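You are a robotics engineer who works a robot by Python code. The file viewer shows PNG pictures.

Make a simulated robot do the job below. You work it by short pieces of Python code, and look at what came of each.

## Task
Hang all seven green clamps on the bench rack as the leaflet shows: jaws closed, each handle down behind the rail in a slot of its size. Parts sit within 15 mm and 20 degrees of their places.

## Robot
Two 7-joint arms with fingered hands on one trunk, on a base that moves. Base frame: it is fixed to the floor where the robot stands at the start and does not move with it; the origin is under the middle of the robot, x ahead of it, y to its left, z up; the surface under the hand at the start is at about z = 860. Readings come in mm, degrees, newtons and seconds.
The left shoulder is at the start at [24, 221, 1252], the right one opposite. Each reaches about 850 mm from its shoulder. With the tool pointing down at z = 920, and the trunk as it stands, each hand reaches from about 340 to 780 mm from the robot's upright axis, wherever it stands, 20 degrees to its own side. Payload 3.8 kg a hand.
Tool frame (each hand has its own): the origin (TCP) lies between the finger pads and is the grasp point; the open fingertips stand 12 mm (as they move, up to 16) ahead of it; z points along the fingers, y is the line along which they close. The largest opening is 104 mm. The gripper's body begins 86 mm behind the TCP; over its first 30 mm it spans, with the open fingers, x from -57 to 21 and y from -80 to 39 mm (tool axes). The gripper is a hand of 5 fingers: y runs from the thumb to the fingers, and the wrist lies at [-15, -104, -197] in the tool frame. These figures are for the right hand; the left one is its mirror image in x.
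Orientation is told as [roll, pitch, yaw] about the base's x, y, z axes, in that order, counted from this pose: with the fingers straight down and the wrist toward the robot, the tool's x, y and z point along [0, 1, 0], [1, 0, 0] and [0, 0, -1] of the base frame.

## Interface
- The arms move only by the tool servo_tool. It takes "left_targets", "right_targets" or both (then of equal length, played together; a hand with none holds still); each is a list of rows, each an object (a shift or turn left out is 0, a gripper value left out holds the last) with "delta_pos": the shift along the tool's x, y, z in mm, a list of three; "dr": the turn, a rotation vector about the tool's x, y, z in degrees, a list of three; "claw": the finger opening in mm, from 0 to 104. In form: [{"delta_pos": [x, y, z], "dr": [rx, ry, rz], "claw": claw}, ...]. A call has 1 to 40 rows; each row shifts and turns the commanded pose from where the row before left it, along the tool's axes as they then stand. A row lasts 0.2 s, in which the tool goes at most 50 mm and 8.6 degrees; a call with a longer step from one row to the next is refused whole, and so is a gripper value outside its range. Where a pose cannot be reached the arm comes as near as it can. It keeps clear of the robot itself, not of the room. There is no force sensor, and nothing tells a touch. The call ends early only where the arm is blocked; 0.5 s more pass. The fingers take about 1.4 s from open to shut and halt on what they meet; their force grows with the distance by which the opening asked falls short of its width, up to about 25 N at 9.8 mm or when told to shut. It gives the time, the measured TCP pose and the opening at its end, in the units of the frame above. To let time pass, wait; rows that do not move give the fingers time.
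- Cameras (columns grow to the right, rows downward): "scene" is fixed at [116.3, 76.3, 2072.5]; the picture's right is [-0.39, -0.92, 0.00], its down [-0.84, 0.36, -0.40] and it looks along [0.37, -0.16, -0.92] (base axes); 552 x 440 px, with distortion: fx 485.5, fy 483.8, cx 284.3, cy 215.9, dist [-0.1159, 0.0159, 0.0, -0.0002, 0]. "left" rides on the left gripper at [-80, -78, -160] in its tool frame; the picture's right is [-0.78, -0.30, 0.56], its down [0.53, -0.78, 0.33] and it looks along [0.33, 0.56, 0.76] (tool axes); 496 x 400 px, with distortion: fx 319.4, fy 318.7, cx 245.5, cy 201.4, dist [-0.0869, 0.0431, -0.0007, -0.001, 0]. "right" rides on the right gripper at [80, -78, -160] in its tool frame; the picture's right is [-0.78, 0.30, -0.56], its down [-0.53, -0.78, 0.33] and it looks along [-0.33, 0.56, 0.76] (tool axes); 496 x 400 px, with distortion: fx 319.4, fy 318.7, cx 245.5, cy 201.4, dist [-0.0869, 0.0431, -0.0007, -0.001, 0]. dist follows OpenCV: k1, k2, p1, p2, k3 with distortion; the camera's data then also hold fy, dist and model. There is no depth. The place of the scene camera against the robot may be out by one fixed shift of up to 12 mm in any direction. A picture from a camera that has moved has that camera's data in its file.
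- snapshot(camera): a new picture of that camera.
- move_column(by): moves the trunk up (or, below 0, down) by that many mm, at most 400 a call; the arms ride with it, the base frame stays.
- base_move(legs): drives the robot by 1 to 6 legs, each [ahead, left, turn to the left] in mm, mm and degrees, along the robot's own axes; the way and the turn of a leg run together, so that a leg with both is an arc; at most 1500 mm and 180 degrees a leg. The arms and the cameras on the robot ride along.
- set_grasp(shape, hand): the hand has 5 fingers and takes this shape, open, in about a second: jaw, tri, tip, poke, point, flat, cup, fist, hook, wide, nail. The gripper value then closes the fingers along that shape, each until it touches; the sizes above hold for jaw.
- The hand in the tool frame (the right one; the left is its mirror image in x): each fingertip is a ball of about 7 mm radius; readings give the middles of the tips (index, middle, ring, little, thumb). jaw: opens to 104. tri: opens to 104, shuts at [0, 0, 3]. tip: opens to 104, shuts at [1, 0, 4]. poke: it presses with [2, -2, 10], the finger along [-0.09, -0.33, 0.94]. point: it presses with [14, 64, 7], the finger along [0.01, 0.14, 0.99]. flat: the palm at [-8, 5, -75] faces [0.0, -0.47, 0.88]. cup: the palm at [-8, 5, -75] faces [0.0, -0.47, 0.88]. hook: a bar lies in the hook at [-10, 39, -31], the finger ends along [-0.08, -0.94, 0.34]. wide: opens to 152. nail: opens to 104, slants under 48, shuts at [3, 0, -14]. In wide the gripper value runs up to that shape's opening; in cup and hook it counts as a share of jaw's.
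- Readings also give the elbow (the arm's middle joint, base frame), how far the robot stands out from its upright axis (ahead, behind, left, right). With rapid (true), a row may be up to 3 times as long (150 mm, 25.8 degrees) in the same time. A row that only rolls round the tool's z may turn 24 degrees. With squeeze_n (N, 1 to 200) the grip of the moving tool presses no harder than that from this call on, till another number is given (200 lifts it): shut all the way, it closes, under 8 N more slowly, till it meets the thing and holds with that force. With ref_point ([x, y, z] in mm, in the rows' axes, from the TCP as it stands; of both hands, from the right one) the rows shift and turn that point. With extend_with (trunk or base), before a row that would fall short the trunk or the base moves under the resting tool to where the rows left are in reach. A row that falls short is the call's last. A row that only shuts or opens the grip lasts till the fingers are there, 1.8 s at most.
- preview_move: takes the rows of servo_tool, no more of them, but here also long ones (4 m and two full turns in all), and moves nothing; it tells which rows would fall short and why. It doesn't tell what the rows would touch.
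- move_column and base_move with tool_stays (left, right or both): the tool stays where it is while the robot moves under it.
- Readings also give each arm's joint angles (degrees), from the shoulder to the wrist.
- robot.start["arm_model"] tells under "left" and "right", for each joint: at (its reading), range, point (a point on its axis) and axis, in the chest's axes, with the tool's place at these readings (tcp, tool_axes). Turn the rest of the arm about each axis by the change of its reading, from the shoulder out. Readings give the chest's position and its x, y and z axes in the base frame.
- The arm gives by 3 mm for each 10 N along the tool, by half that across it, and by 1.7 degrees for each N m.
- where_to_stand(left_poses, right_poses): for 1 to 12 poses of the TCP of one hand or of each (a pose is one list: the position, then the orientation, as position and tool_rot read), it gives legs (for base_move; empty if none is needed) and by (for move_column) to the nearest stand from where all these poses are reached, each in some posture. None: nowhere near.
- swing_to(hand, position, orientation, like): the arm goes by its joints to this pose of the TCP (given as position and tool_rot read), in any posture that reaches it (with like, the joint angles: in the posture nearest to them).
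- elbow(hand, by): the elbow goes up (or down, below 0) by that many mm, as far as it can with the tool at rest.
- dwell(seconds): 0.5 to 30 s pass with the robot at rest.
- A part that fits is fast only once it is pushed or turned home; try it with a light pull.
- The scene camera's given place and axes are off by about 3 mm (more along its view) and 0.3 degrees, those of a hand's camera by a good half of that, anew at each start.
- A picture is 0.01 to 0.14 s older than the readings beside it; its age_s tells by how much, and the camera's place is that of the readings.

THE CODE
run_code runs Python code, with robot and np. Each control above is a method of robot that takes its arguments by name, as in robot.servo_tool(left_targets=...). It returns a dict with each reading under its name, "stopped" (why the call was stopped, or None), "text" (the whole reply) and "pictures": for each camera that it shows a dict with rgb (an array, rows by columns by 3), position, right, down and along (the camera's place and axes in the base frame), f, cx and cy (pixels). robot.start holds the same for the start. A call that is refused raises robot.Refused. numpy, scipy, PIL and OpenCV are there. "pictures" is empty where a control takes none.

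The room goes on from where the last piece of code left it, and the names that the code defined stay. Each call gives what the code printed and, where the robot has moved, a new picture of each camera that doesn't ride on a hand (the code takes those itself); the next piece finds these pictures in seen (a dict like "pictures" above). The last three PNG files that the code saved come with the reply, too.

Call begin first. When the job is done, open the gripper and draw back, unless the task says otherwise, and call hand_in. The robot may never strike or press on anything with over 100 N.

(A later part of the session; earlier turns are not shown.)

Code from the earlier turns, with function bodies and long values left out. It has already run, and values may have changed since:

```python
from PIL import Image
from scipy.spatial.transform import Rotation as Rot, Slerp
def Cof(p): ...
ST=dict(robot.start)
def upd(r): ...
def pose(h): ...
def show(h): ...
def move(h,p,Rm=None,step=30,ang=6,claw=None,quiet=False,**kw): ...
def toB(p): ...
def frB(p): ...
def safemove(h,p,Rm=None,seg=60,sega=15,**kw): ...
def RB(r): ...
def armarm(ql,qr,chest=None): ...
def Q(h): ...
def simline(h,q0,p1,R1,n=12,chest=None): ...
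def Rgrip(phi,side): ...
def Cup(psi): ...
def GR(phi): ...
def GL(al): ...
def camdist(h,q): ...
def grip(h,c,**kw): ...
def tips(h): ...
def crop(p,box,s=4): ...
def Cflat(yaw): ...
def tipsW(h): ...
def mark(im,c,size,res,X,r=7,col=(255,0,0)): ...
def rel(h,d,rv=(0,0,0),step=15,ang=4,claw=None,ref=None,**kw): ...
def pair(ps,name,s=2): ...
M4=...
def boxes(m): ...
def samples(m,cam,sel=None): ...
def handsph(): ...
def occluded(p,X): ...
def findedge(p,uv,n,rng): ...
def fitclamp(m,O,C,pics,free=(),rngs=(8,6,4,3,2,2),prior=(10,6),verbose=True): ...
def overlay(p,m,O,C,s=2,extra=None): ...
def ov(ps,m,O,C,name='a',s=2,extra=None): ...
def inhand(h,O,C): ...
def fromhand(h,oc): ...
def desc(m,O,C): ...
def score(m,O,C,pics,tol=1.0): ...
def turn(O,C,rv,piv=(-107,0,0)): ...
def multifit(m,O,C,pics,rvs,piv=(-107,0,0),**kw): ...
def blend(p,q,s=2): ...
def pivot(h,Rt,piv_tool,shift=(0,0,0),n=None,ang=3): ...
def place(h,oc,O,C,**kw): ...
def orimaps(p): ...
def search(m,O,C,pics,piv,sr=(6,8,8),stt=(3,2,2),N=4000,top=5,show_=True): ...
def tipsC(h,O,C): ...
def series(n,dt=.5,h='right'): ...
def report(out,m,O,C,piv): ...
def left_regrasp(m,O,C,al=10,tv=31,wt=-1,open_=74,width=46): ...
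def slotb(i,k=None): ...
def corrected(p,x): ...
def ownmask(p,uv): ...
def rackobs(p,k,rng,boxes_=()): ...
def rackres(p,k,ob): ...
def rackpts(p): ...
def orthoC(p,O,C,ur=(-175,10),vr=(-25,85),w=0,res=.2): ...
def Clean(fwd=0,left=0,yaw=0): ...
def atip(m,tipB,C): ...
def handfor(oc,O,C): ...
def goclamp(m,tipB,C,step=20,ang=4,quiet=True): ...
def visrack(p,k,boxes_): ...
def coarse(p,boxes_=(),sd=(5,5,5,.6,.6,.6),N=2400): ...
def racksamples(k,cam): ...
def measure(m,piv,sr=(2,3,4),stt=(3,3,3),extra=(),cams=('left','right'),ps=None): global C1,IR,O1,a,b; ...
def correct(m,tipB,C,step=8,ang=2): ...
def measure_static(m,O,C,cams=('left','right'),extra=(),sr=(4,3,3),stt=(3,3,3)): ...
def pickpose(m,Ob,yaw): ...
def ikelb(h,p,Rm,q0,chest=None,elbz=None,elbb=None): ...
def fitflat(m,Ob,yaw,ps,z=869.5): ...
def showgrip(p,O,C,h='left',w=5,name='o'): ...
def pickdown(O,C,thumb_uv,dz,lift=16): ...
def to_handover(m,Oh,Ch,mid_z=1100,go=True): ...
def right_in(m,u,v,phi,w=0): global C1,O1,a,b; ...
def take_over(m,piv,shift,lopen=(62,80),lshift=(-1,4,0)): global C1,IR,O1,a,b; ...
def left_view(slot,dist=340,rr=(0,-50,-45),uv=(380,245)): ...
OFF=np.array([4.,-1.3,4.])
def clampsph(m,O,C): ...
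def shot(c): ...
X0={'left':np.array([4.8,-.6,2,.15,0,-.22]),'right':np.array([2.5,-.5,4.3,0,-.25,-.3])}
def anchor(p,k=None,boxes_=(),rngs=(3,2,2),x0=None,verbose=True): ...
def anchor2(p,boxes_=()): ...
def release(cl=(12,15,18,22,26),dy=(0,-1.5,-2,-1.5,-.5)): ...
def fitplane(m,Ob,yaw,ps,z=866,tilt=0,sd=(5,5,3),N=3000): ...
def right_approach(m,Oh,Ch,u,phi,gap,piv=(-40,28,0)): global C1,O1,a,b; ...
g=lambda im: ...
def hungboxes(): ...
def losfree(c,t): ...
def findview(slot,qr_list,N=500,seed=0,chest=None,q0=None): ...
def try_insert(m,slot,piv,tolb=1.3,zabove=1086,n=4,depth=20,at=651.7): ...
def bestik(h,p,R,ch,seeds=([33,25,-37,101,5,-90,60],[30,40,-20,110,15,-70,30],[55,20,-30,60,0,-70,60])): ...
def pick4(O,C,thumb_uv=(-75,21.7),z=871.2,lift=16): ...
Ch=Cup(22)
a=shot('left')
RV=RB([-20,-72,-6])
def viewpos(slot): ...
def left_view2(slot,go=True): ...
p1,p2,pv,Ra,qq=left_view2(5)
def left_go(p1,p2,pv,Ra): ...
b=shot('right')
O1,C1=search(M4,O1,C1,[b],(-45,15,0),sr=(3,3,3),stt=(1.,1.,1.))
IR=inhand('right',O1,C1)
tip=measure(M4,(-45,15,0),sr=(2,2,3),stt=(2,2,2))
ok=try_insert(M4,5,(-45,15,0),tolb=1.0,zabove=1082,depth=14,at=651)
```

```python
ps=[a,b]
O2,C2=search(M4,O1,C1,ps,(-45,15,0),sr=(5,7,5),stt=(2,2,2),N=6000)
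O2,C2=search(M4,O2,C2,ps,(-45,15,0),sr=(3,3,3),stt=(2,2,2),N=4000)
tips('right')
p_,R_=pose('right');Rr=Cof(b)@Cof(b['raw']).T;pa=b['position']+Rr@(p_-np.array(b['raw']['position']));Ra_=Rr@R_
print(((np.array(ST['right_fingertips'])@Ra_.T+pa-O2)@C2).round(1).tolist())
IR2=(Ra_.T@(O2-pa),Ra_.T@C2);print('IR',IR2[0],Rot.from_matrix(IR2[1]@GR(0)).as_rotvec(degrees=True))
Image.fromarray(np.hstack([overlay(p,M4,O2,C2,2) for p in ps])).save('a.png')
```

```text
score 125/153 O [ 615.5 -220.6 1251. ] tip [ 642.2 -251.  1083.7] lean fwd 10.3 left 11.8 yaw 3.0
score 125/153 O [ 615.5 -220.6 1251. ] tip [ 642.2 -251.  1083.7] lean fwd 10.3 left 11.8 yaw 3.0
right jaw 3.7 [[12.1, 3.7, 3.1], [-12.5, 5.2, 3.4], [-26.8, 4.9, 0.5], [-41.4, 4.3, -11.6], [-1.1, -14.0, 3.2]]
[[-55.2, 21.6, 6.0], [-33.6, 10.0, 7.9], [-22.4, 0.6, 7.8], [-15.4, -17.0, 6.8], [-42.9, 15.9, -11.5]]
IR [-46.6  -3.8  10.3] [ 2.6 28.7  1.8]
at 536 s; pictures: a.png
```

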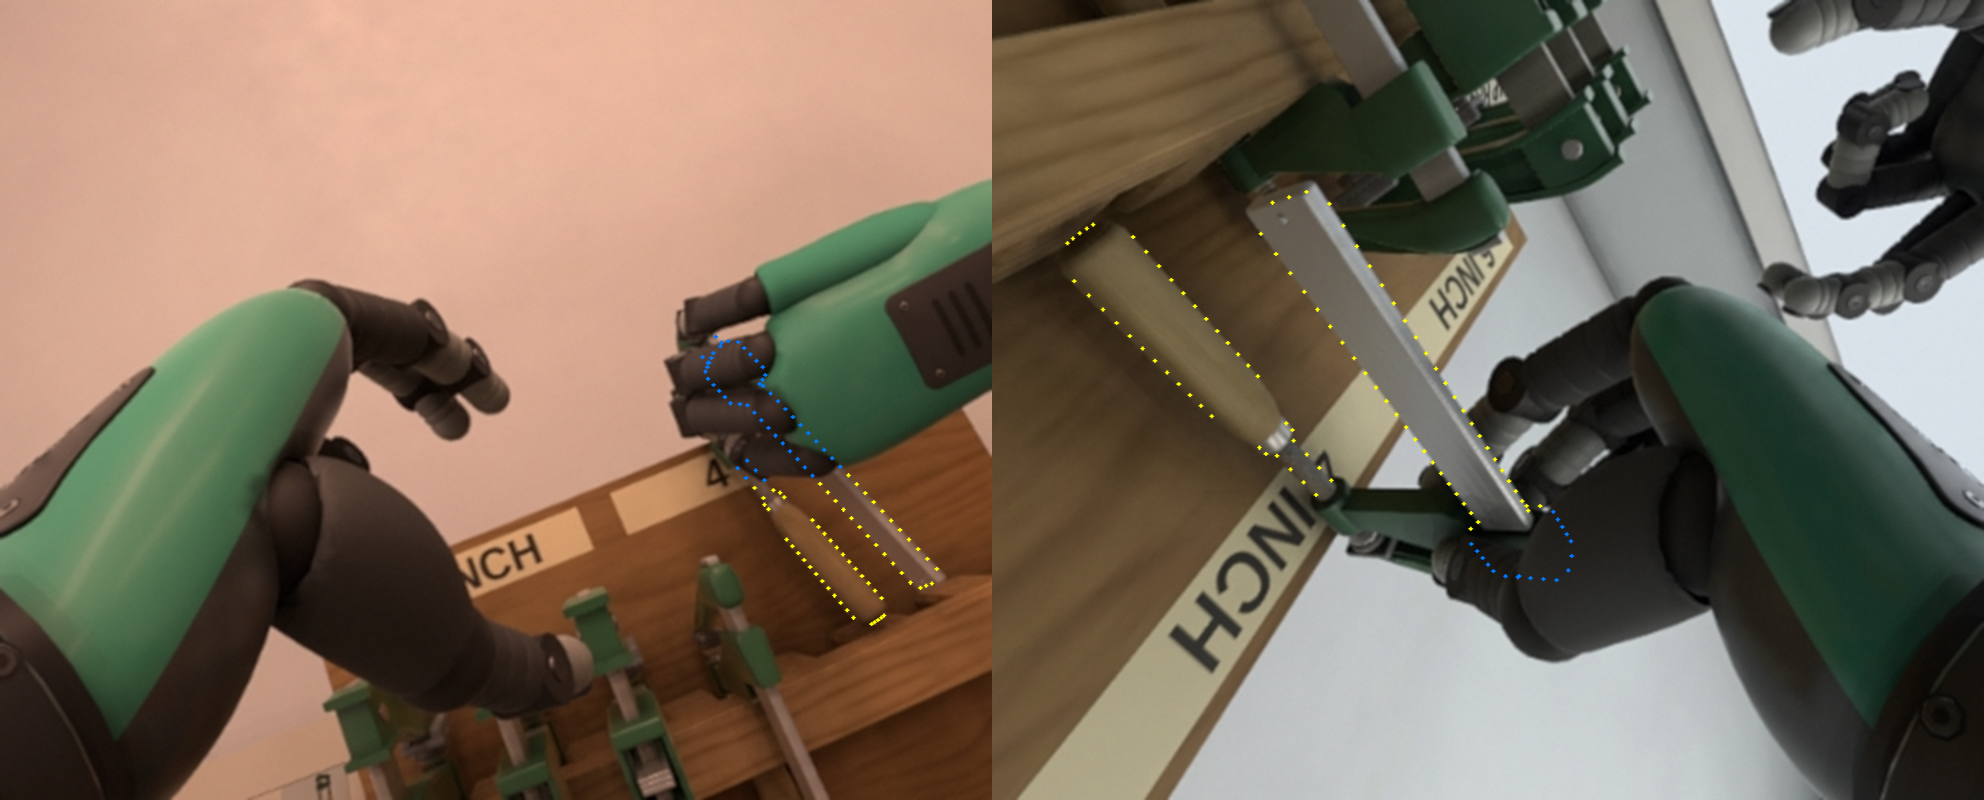

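```python
def measure2(m,piv,verbose=True):
    global O1,C1,IR,a,b,TC
    ps=[shot(c) for c in('left','right')];tp=np.array(ST['right_fingertips']);O1,C1=fromhand('right',IR)
    ps=[anchor(p,boxes_=[(m,O1,C1)],verbose=False) for p in ps];a,b=ps
    p_,R_=pose('right');Rr=Cof(b)@Cof(b['raw']).T;pa=b['position']+Rr@(p_-np.array(b['raw']['position']));Ra=Rr@R_
    O0,C0=pa+Ra@IR[0],Ra@IR[1]
    O1,C1=search(m,O0,C0,ps,piv,sr=(2,3,3),stt=(1.5,1.5,1.5),N=2400,show_=False);s=score(m,O1,C1,ps)
    if s[0]<.76*s[1]:
        o,c=search(m,O0,C0,ps,piv,sr=(5,8,5),stt=(2,2,2),N=6000,show_=False);s2=score(m,o,c,ps)
        if s2[0]>s[0]: O1,C1,s=o,c,s2
    IR=(Ra.T@(O1-pa),Ra.T@C1);TC=(tp@Ra.T+pa-O1)@C1
    if verbose:
        print('t',ST['t'],'score %.0f/%d'%s,end=' ');desc(m,O1,C1);print('    IRrot',Rot.from_matrix(IR[1]@GR(0)).as_rotvec(degrees=True),'contacts',TC[[0,1,4],:2].round(1).tolist(),'idx x',tp[0,0])
    Image.fromarray(np.hstack([overlay(p,m,O1,C1,2) for p in ps])).save('a.png')
    return toB(O1+C1@np.array([-m['Lh'],m['vh'],0])),s[0]/s[1]
X0['left']=np.array([4.4,1.0,2.7,.1,-.1,0]);X0['right']=np.array([2.4,0,4.6,0,-.45,-.2])
O1,C1,IR=O2,C2,IR2
correct(M4,[645,slotb(5)-3,1088],Clean(3,3,3),step=10,ang=4)
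tip,s=measure2(M4,(-45,15,0))
```

```text
right B [ 608.6 -221.4 1198.4] [-114.8    5.    86.9] gap 4.0 err [ 2.2 -1.4 -2.8]
t 537.4 score 116/140 O [ 597.2 -230.1 1249.5] tip [ 646.7 -202.6 1086.9] lean fwd 2.5 left -8.4 yaw 3.9
    IRrot [ 4.  27.1 13.2] contacts [[-52.4, 20.8], [-39.7, 12.9], [-43.5, 17.0]] idx x 5.8
at 537 s; pictures: scene, a.png
```

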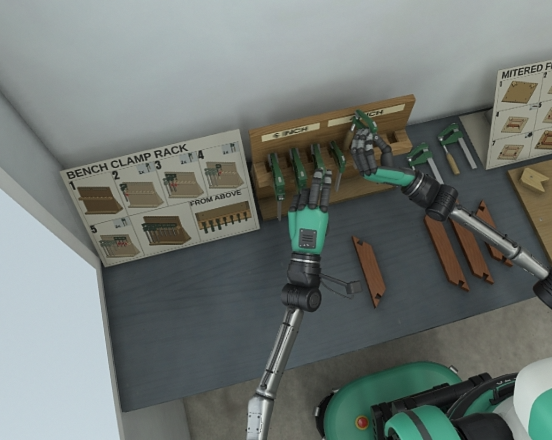

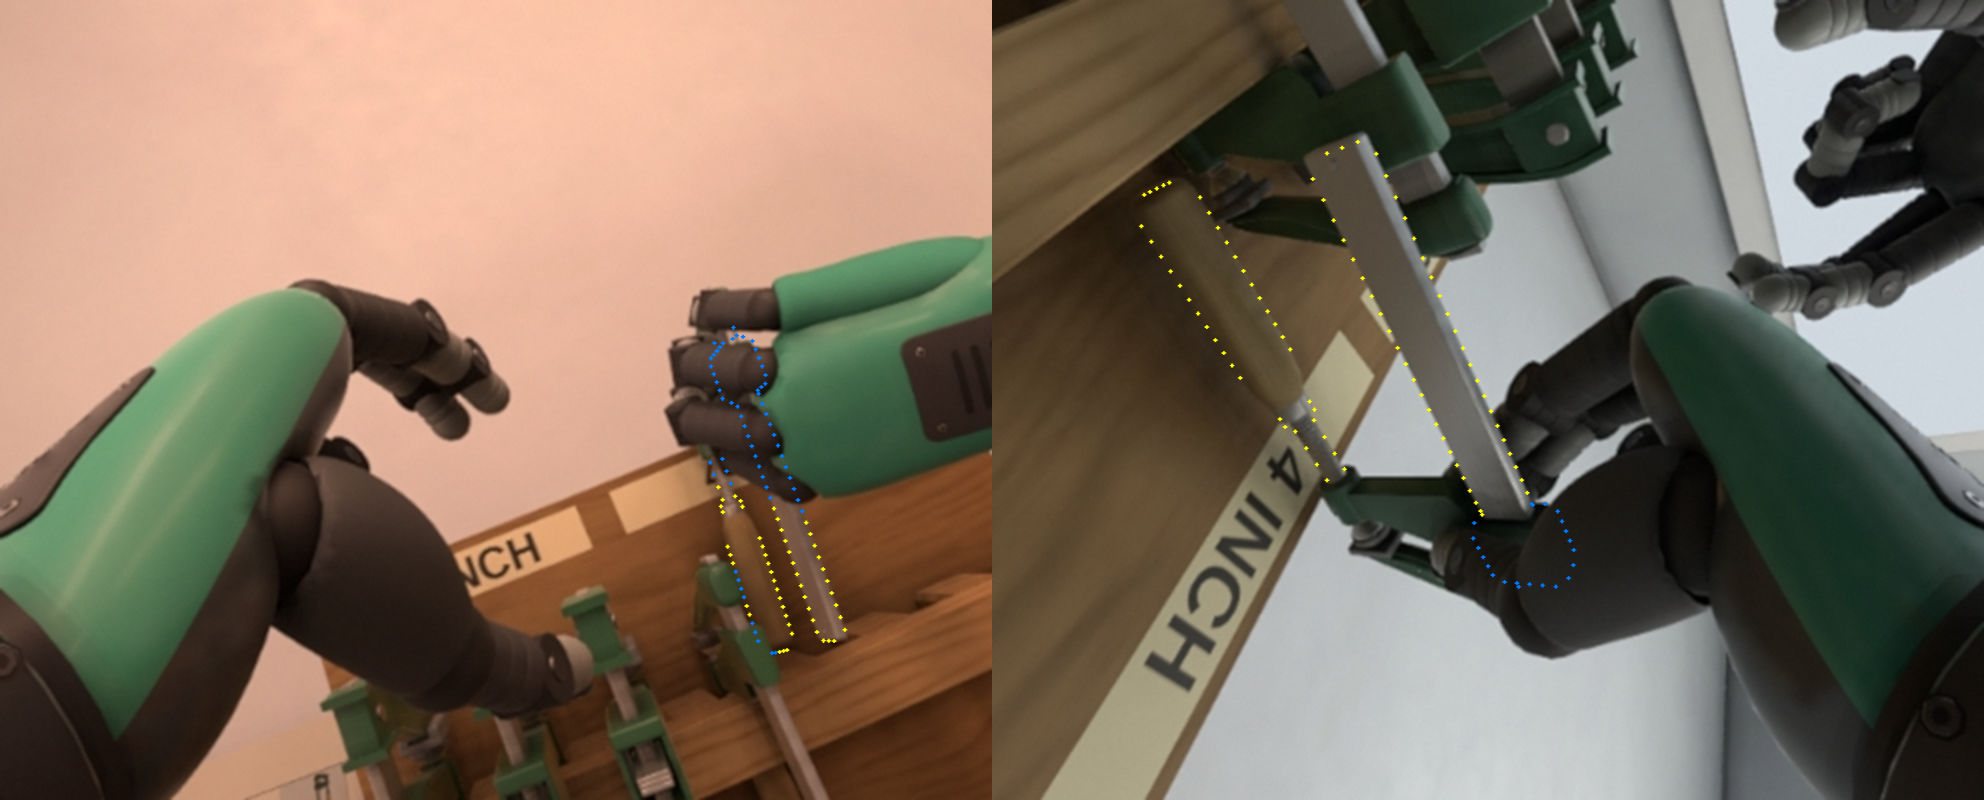

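```python
correct(M4,[649,slotb(5),1087],Clean(2,-2,3.5),step=10,ang=4)
tip,s=measure2(M4,(-45,15,0))
def dip(slot,tip,at=649,z=1072):
    p0,Ra=pose('right');d1=Ra.T@frB([at-tip[0],slotb(slot)-tip[1],min(0,1082-tip[2])]);d2=Ra.T@frB([0,0,z-min(tip[2],1082)])
    upd(robot.servo_tool(right_targets=[{'delta_pos':d1.tolist()},{'delta_pos':(d2/2).tolist()},{'delta_pos':(d2/2).tolist()}]))
if s>.74 and abs(tip[1]-slotb(5))<4 and abs(tip[0]-649)<6:
    dip(5,tip);tip,s=measure2(M4,(-45,15,0))
Image.fromarray(crop(a,(340,230,470,350),7)).save('b.png')
```

```text
right B [ 611.4 -231.8 1200.6] [-114.7   11.4   86.9] gap 3.7 err [ 1.5 -0.2  1.1]
t 538.3 score 126/151 O [ 599.1 -238.7 1253.2] tip [ 645.6 -220.9 1088.4] lean fwd 3.5 left -3.9 yaw 6.9
    IRrot [ 1.1 28.  16. ] contacts [[-49.2, 19.1], [-35.9, 11.2], [-42.7, 16.7]] idx x 2.3
at 538 s; pictures: scene, a.png, b.png
```

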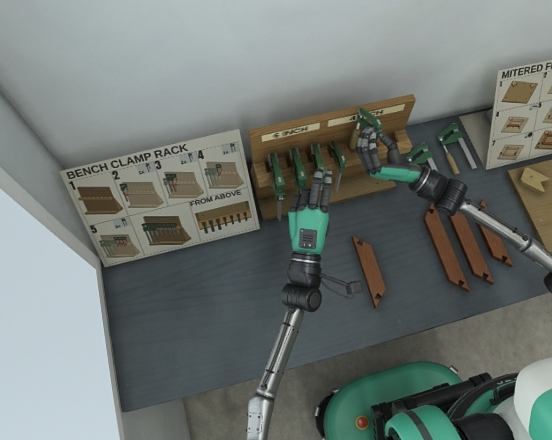

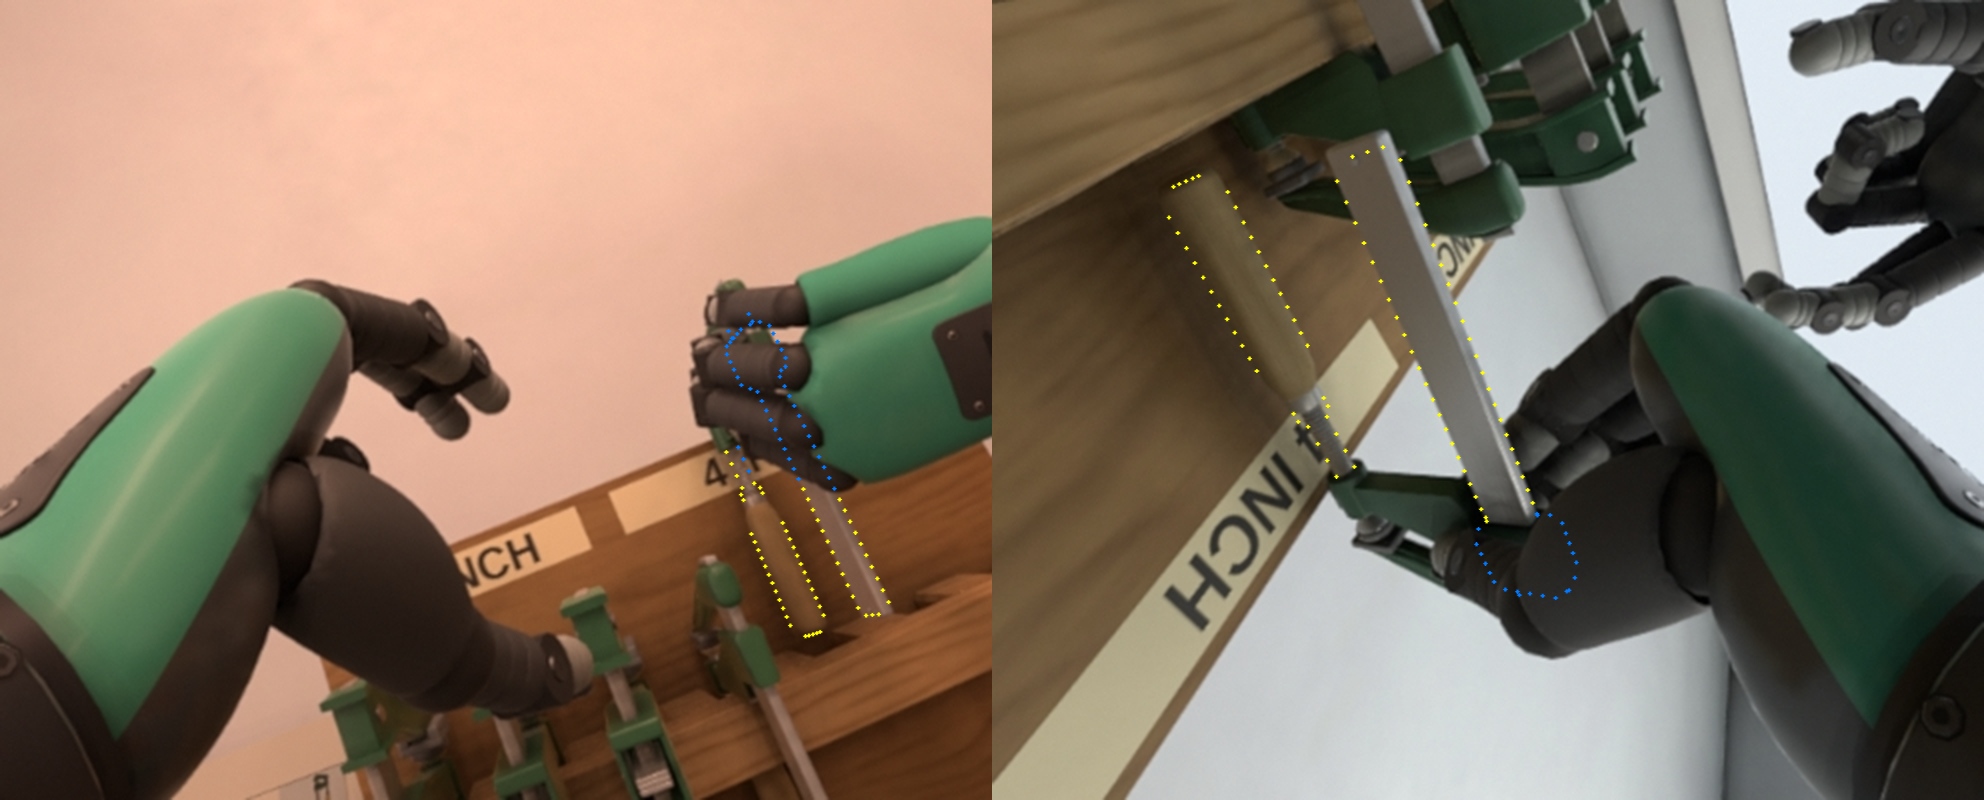

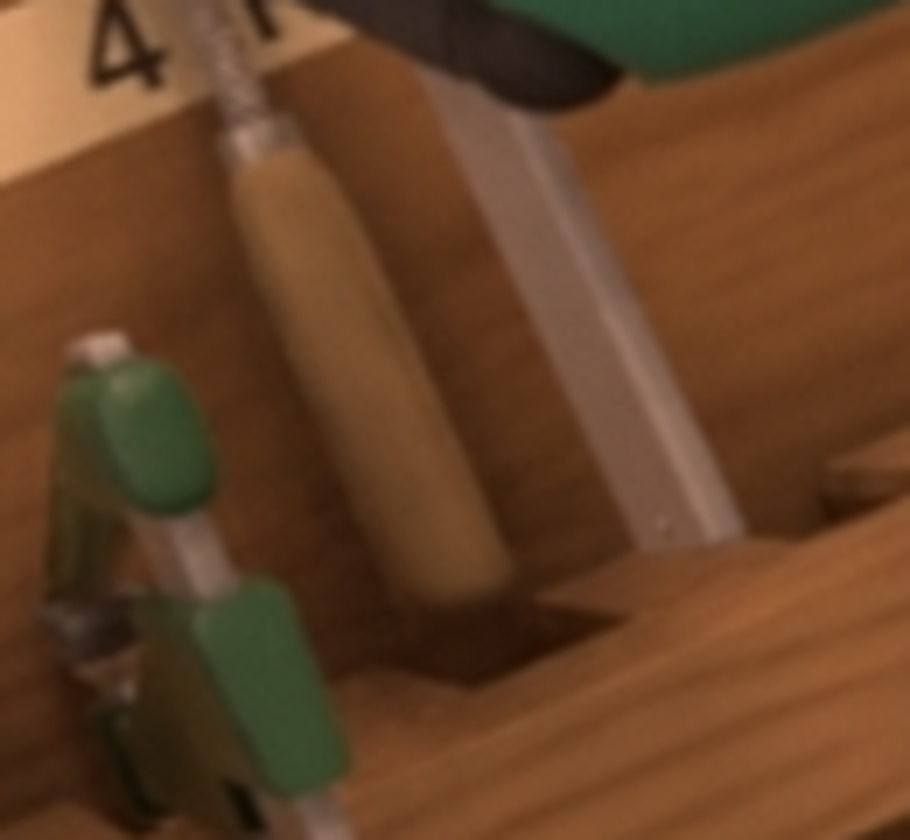

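```python
def wait_dip(slot,tip,at=649,n=7,z=1072):
    for i in range(n):
        upd(robot.dwell(seconds=.5));t2,s=measure2(M4,(-45,15,0))
        if TC[0,0]<-58 or s<.68: print('stop: check');return t2,False
        steady=np.abs(t2-tip)[1]<1.2 and np.abs(t2-tip)[0]<2.5;tip=t2
        if steady and abs(tip[1]-slotb(slot))<9 and abs(tip[0]-at)<8:
            dip(slot,tip,at,z);tip,s=measure2(M4,(-45,15,0));return tip,True
        if steady:
            rel('right',[np.clip(at-tip[0],-8,3),slotb(slot)-tip[1],1087-tip[2]],step=8);tip=np.array([at,slotb(slot),1087])
    return tip,False
tip,ok=wait_dip(5,tip);print(ok)
Image.fromarray(crop(a,(340,230,470,350),7)).save('b.png')
```

```text
t 538.8 score 130/145 O [ 601.3 -231.3 1252.2] tip [ 642.2 -244.3 1085.5] lean fwd 5.5 left 5.2 yaw 1.8
    IRrot [ 3.5 31.3  6. ] contacts [[-51.1, 22.5], [-33.9, 10.7], [-42.0, 17.0]] idx x 9.2
t 539.3 score 129/151 O [ 600.2 -233.5 1251.8] tip [ 643.1 -232.1 1085.1] lean fwd 4.8 left 0.0 yaw 1.4
    IRrot [ 5.4 30.3 10.9] contacts [[-51.1, 22.2], [-34.4, 11.3], [-42.0, 17.0]] idx x 8.1
t 539.8 score 129/149 O [ 600.7 -232.4 1252.2] tip [ 642.  -236.3 1085.1] lean fwd 5.4 left 1.7 yaw 0.8
    IRrot [ 5.4 31.   9.1] contacts [[-51.0, 22.3], [-34.4, 11.2], [-41.6, 17.4]] idx x 8.1
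t 540.4 score 129/151 O [ 600.5 -233.9 1252.3] tip [ 640.8 -232.  1085. ] lean fwd 5.7 left 0.1 yaw 2.2
    IRrot [ 4.4 31.1 11.1] contacts [[-48.3, 19.5], [-34.7, 11.8], [-40.7, 16.2]] idx x 4.0
t 540.9 score 127/151 O [ 600.5 -233.9 1252.3] tip [ 640.4 -231.1 1084.8] lean fwd 5.9 left -0.1 yaw 2.4
    IRrot [ 4.3 31.2 11.4] contacts [[-47.2, 19.5], [-34.8, 11.8], [-40.2, 16.8]] idx x 2.9
right B [ 615.  -226.7 1202.7] [-114.7   11.3   86.9] gap 4.9 err [ 0.6 -1.  -0.4]
t 542.1 score 126/152 O [ 605.  -228.4 1255.1] tip [ 644.8 -226.  1087.6] lean fwd 5.9 left -0.1 yaw 2.1
    IRrot [ 4.6 31.3 11.2] contacts [[-47.8, 18.6], [-35.3, 10.9], [-40.7, 16.0]] idx x 2.9
t 542.6 score 126/148 O [ 606.4 -224.2 1255.1] tip [ 643.8 -238.7 1087.7] lean fwd 6.7 left 5.0 yaw -0.2
    IRrot [ 5.2 32.6  5.6] contacts [[-51.9, 19.8], [-34.8, 9.6], [-41.8, 15.3]] idx x 8.1
False
at 543 s; pictures: scene, a.png, b.png
```

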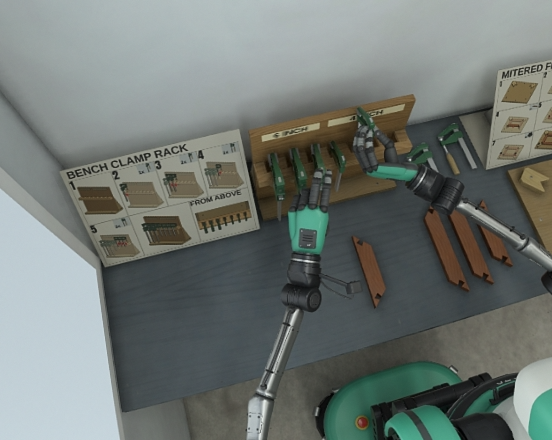

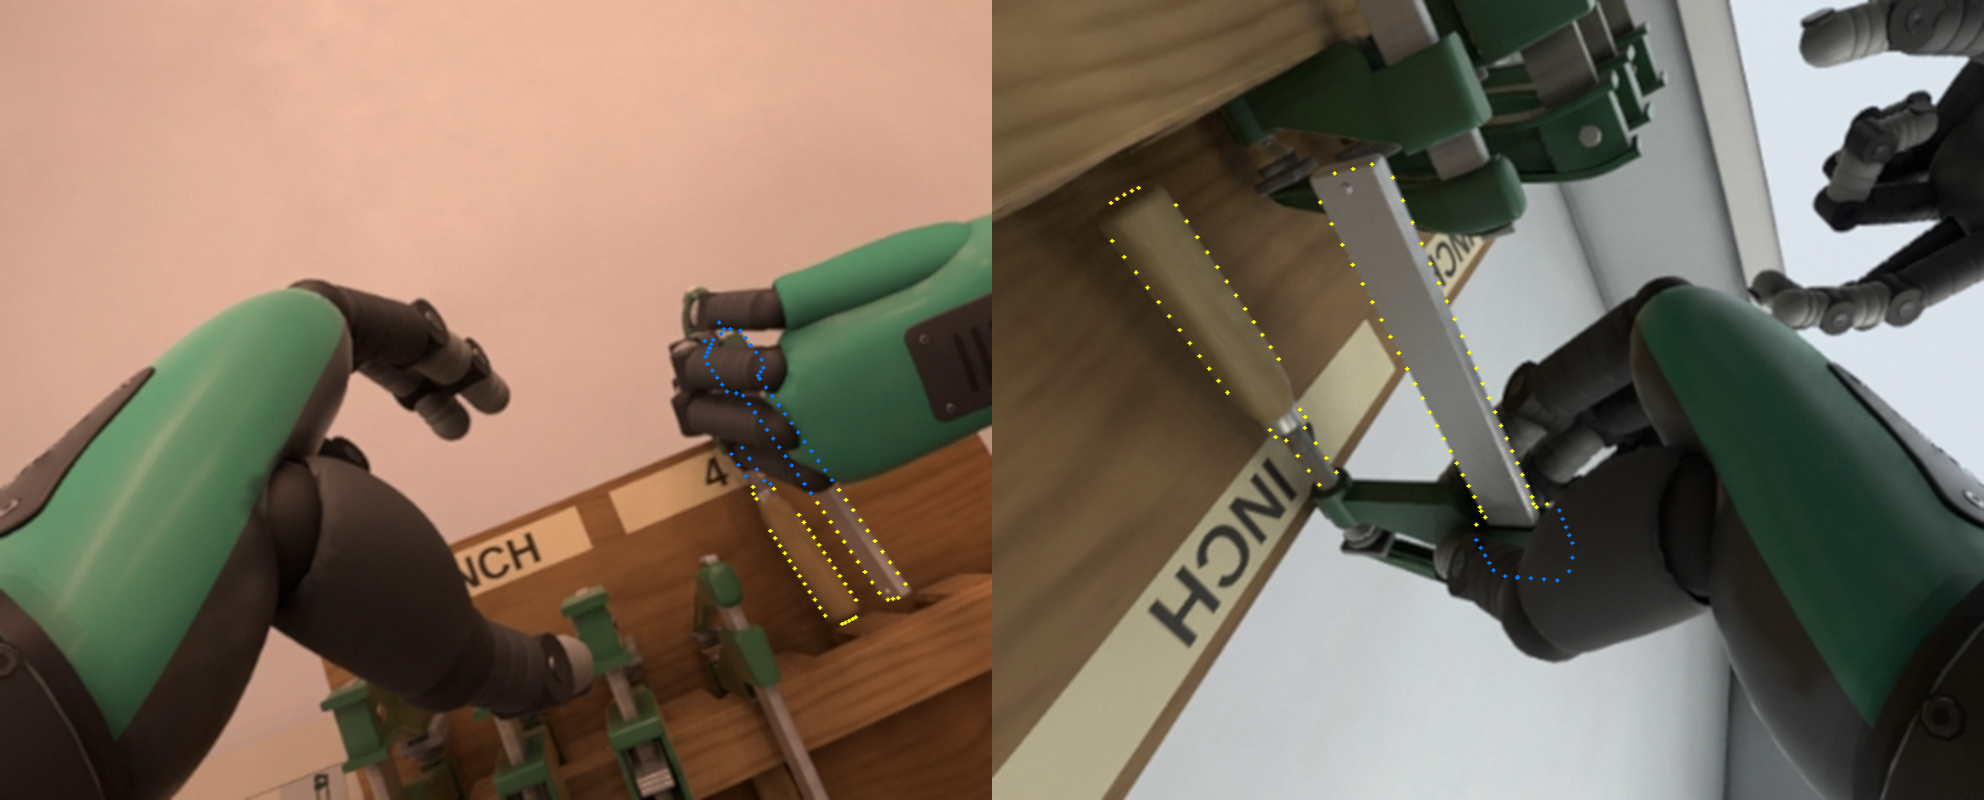

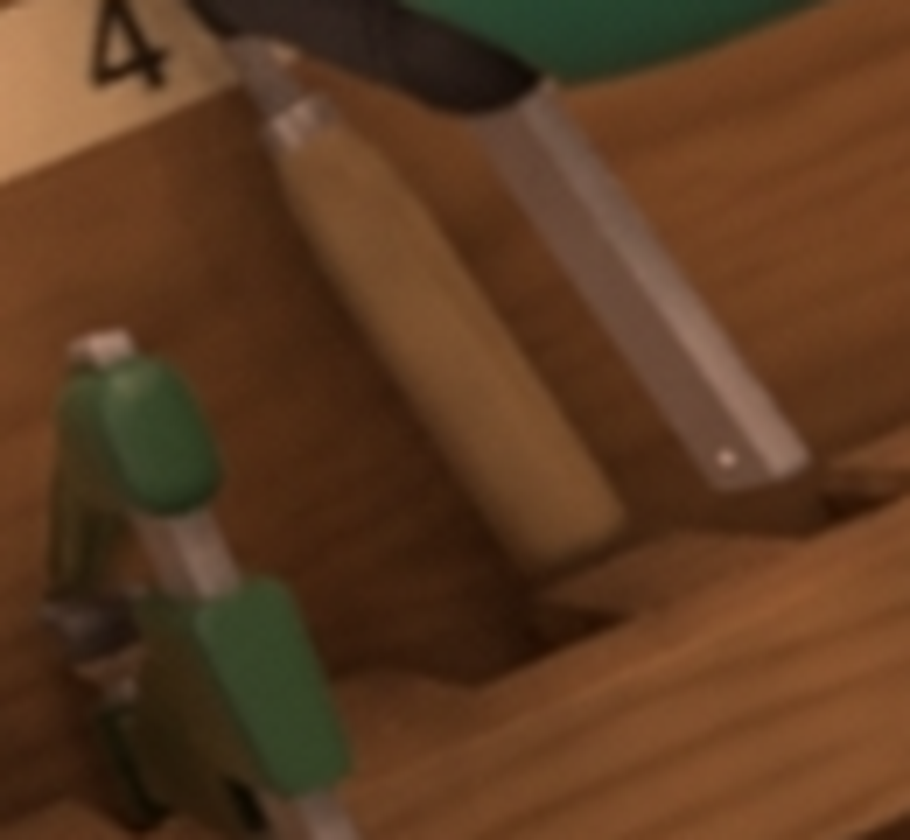

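```python
rel('right',[0,0,-1.5],[0,-2.5,0],step=8,ang=3)
def quick_dip(slot,at=648.5,n=8,z=1072,tol=5):
    for i in range(n):
        tip,s=measure2(M4,(-45,15,0))
        if TC[0,0]<-58 or s<.68: print('stop: check');return tip,False
        e=slotb(slot)-tip[1]
        if abs(e)<tol and abs(tip[0]-at)<6:
            p0,Ra=pose('right');d1=Ra.T@frB([np.clip(at-tip[0],-4,3),e,min(0,1081-tip[2])]);d2=Ra.T@frB([0,0,z-min(tip[2],1081)])
            upd(robot.servo_tool(right_targets=[{'delta_pos':d1.tolist()},{'delta_pos':d2.tolist()}]))
            tip,s=measure2(M4,(-45,15,0));return tip,True
        upd(robot.dwell(seconds=.5))
    return tip,False
tip,ok=quick_dip(5,n=5);print(ok)
Image.fromarray(crop(a,(340,230,470,350),7)).save('b.png')
```

```text
right B [ 615.  -226.6 1202.2] [-117.2   11.8   86.5] gap 4.5 err [0.1 0.2 1.2]
t 543.3 score 127/147 O [ 602.7 -225.4 1254.4] tip [ 647.9 -230.6 1088.3] lean fwd 4.1 left 2.3 yaw 1.4
    IRrot [ 4.8 32.2  8.9] contacts [[-50.0, 21.4], [-35.1, 10.5], [-42.1, 16.3]] idx x 6.6
t 543.8 score 125/146 O [ 602.2 -226.1 1255.1] tip [ 648.6 -231.1 1089.4] lean fwd 3.6 left 2.5 yaw 2.2
    IRrot [ 4.  31.7  9. ] contacts [[-49.2, 20.6], [-34.7, 10.2], [-42.2, 16.5]] idx x 4.9
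t 544.3 score 112/143 O [ 603.6 -221.3 1256.2] tip [ 647.  -243.3 1091.1] lean fwd 4.6 left 7.5 yaw -0.9
    IRrot [ 5.5 33.2  3.4] contacts [[-53.0, 22.5], [-36.6, 9.8], [-44.0, 15.0]] idx x 8.8
t 544.8 score 115/142 O [ 608.2 -220.1 1253.3] tip [ 645.9 -252.3 1088.5] lean fwd 6.6 left 10.7 yaw -2.0
    IRrot [ 5.2 35.   0. ] contacts [[-53.5, 23.8], [-36.4, 11.8], [-42.3, 17.4]] idx x 11.1
t 545.3 score 125/147 O [ 602.8 -225.6 1254.7] tip [ 647.7 -229.1 1088.5] lean fwd 4.2 left 1.6 yaw 1.1
    IRrot [ 5.2 32.3  9.5] contacts [[-51.4, 21.3], [-35.2, 10.6], [-41.3, 15.3]] idx x 7.5
t 546.4 score 113/139 O [ 605.7 -223.8 1238.6] tip [ 645.5 -224.8 1071.1] lean fwd 5.9 left 1.3 yaw 2.6
    IRrot [ 3.7 34.  10.3] contacts [[-51.0, 22.1], [-35.3, 10.3], [-42.2, 17.1]] idx x 7.5
True
at 546 s; pictures: scene, a.png, b.png
```

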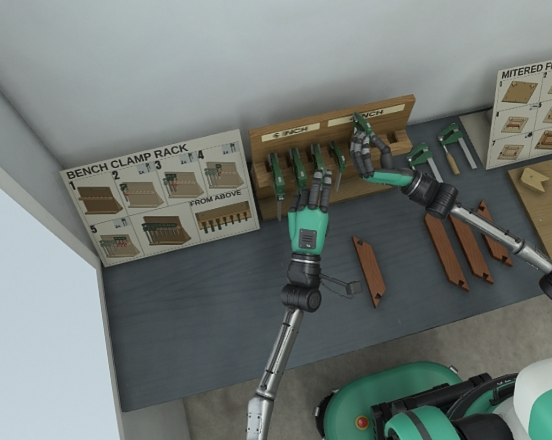

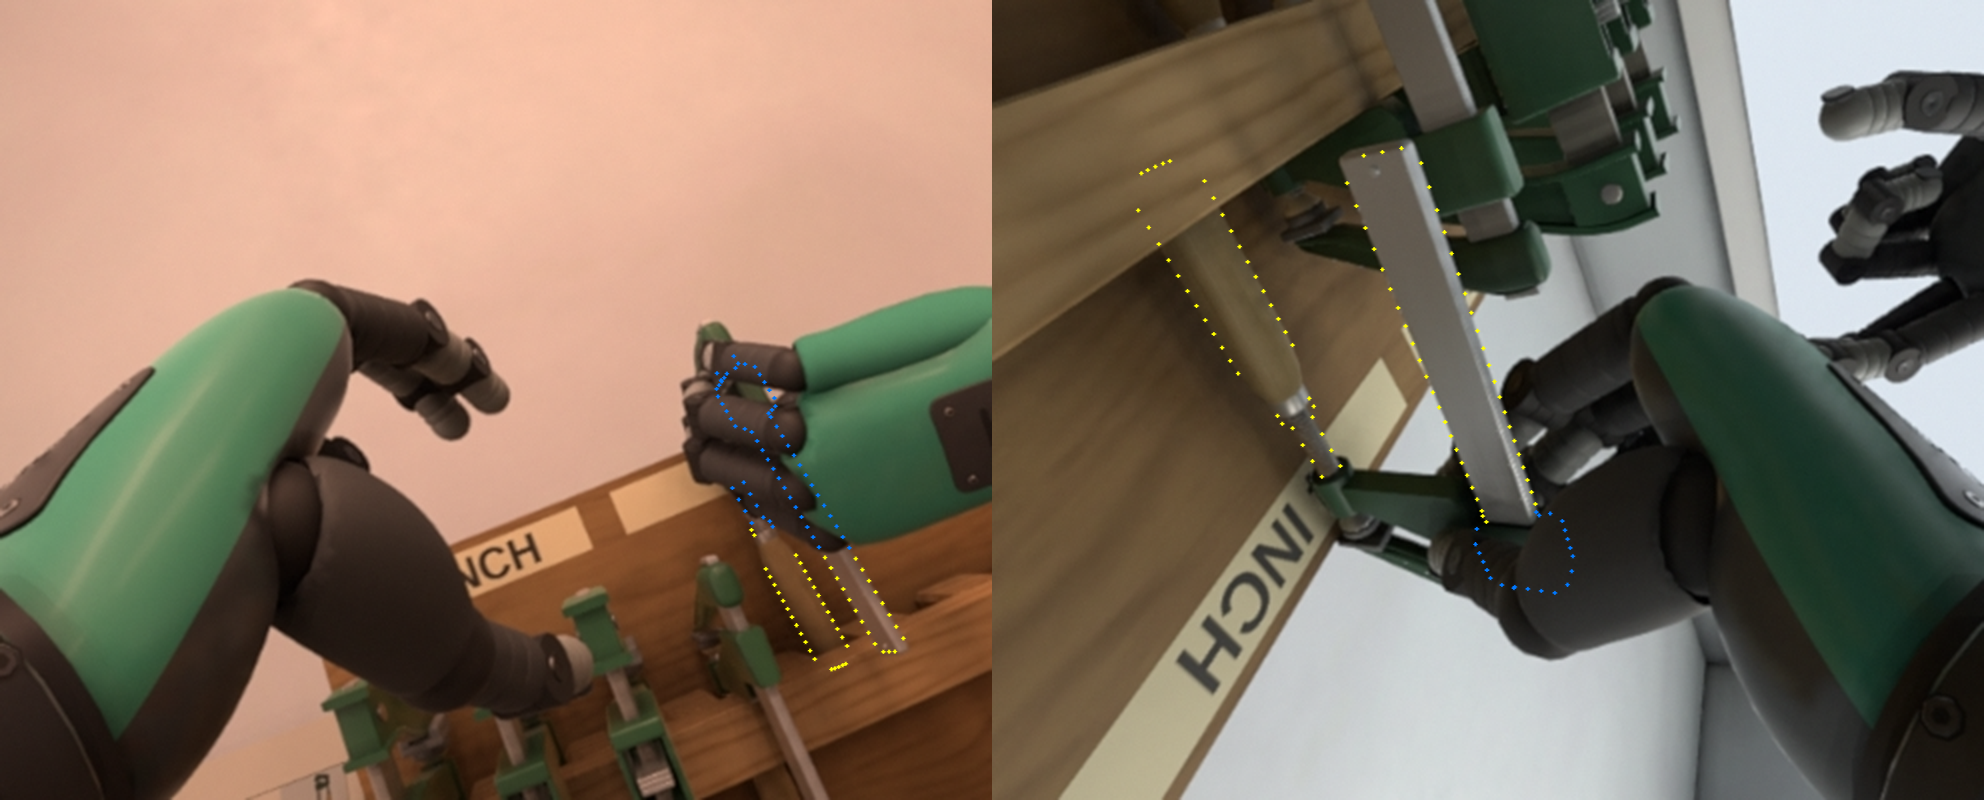

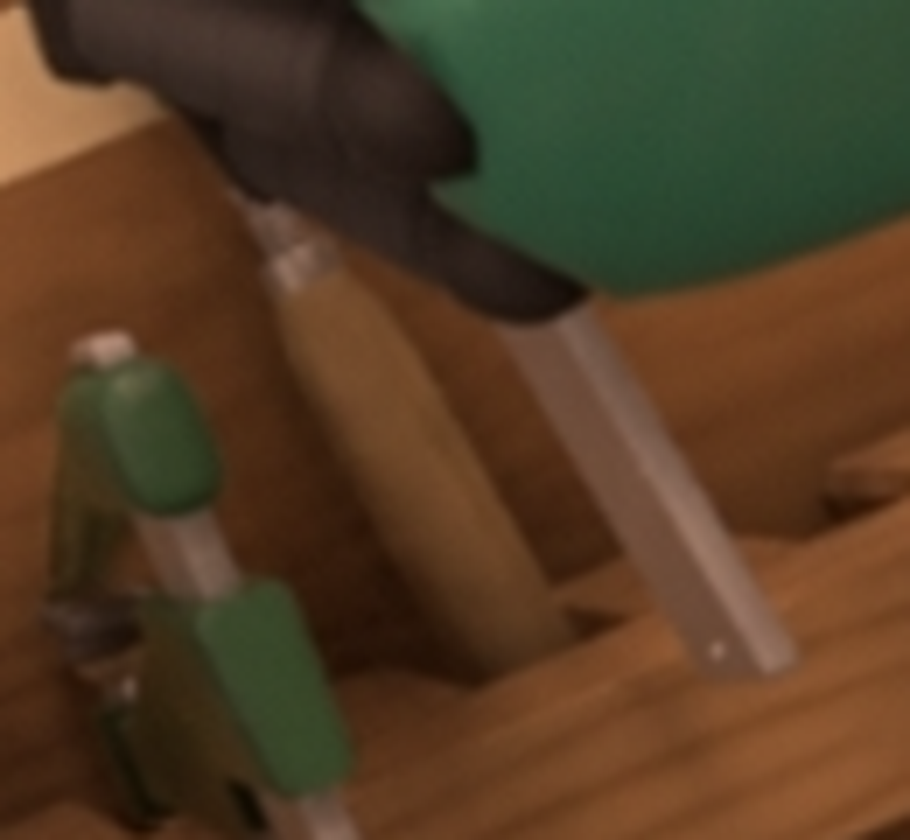

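```python
rel('right',[-11,-3,-3],step=4);tip,s=measure2(M4,(-45,15,0))
pad=toB(O1+C1@np.array([-35,67,0]));print('pad',pad)
if pad[0]<665 and abs(tip[1]-slotb(5))<3:
    rel('right',[0,0,-42],step=8);tip,s=measure2(M4,(-45,15,0));print('pad',toB(O1+C1@np.array([-35,67,0])))
Image.fromarray(crop(a,(320,210,496,400),5)).save('b.png')
```

```text
right B [ 604.2 -225.7 1184.1] [-117.3   11.7   86.5] gap 4.0 err [ 0.7 -0.6  2. ]
t 547.5 score 111/147 O [ 593.  -227.5 1234.2] tip [ 644.6 -225.3 1070. ] lean fwd 1.8 left 0.4 yaw 3.2
    IRrot [ 3.6 29.8 11. ] contacts [[-47.3, 17.7], [-33.6, 8.9], [-40.7, 15.0]] idx x 4.3
pad [ 658.8 -224.  1197.1]
right B [ 604.9 -224.1 1140.4] [-117.4   11.4   86.7] gap 4.0 err [ 0.7  1.6 -1.7]
t 549.7 score 88/136 O [ 593.5 -226.5 1192.3] tip [ 644.1 -227.9 1027.7] lean fwd 2.2 left 1.3 yaw 2.2
    IRrot [ 4.6 30.2  9.6] contacts [[-51.2, 21.5], [-33.8, 11.3], [-41.2, 17.9]] idx x 8.2
pad [ 659.  -224.7 1154.7]
at 550 s; pictures: scene, a.png, b.png
```

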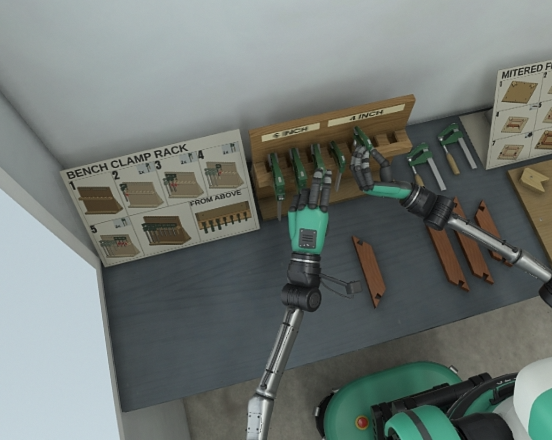

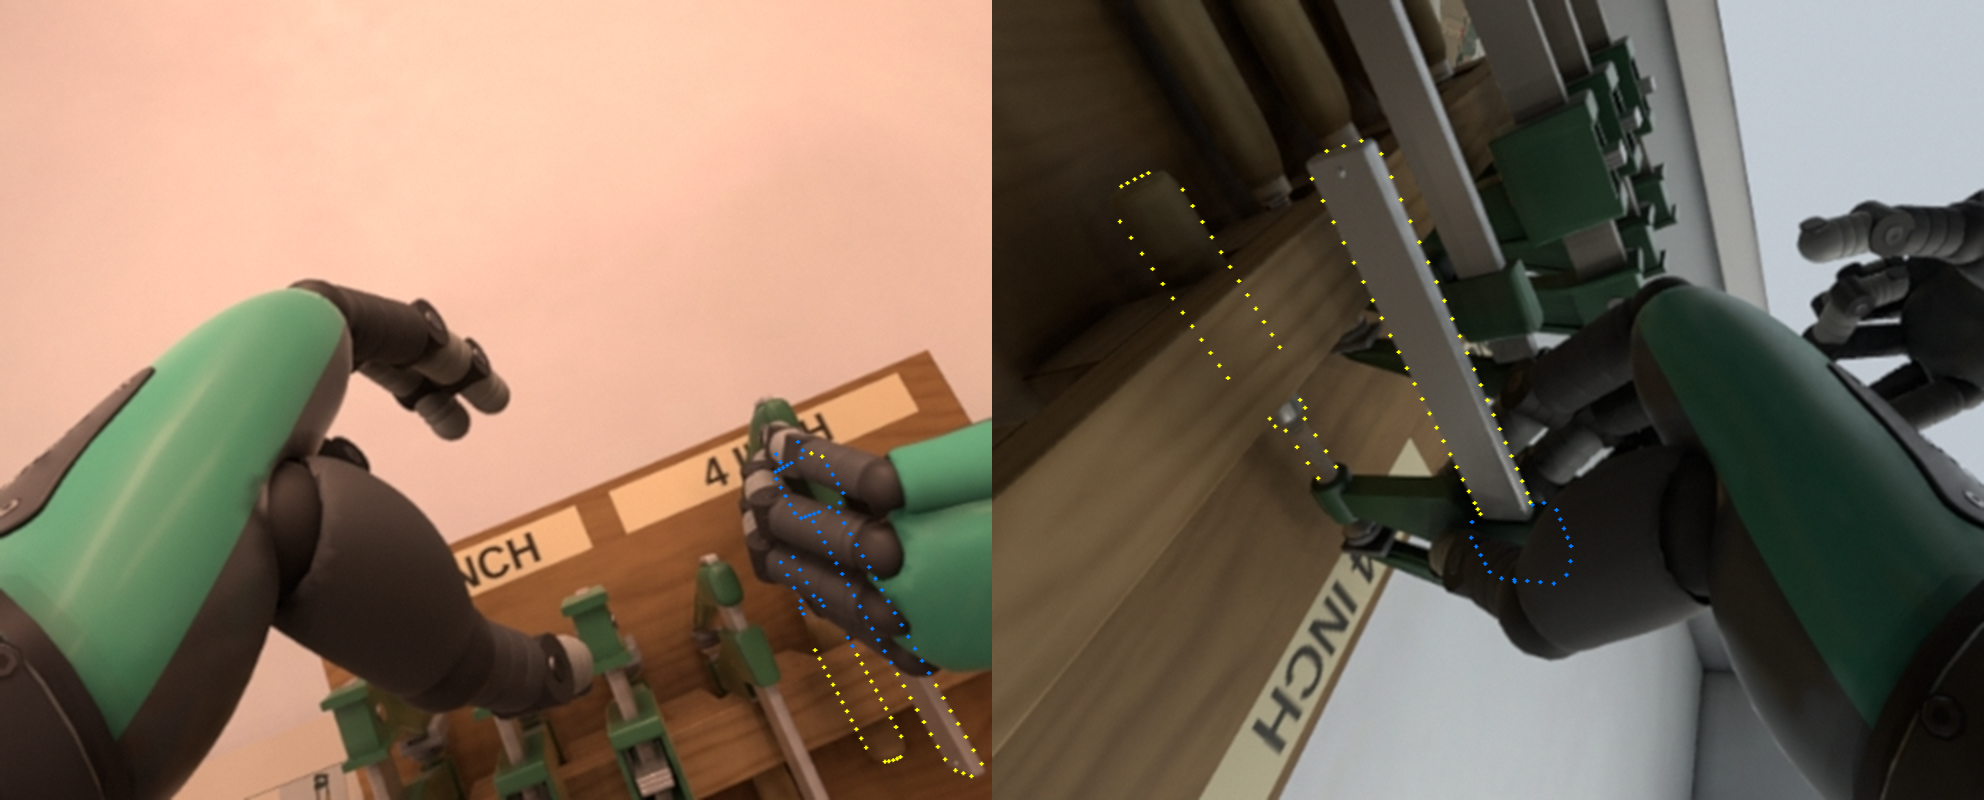

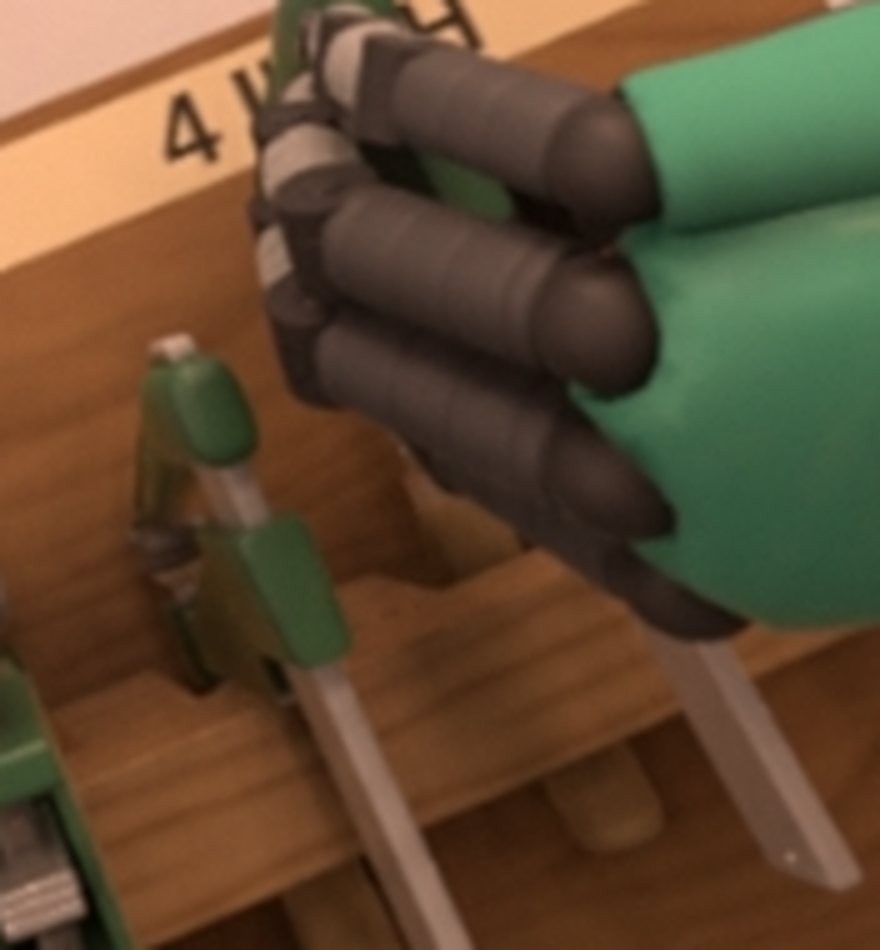

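```python
rel('right',[2,-2.5,-38],step=8);tip,s=measure2(M4,(-45,15,0));i1=crop(a,(320,210,496,400),4)
if abs(toB(O1)[2]-1154)<5:
    rel('right',[1.5,0,-(toB(O1)[2]-1145)],step=4);tip,s=measure2(M4,(-45,15,0))
Image.fromarray(np.hstack([i1,crop(a,(320,210,496,400),4)])).save('b.png')
```

```text
right B [ 606.1 -227.  1102.8] [-117.4   11.3   86.7] gap 4.2 err [-0.8 -0.4  0.4]
t 551.2 score 82/105 O [ 595.8 -227.2 1156.4] tip [ 640.8 -231.   990.3] lean fwd 4.1 left 2.1 yaw 2.1
    IRrot [ 4.3 32.1  8.8] contacts [[-46.2, 19.5], [-34.8, 11.4], [-39.7, 16.2]] idx x 2.4
right B [ 606.8 -225.8 1091.5] [-117.4   11.4   86.7] gap 3.2 err [-0.9  1.2  0.1]
t 552.3 score 76/96 O [ 597.8 -225.9 1145.9] tip [ 643.2 -235.1  980.2] lean fwd 4.0 left 3.7 yaw 1.3
    IRrot [ 4.5 32.1  7.3] contacts [[-51.3, 21.2], [-37.5, 10.5], [-43.0, 15.6]] idx x 5.7
at 552 s; pictures: scene, a.png, b.png
```

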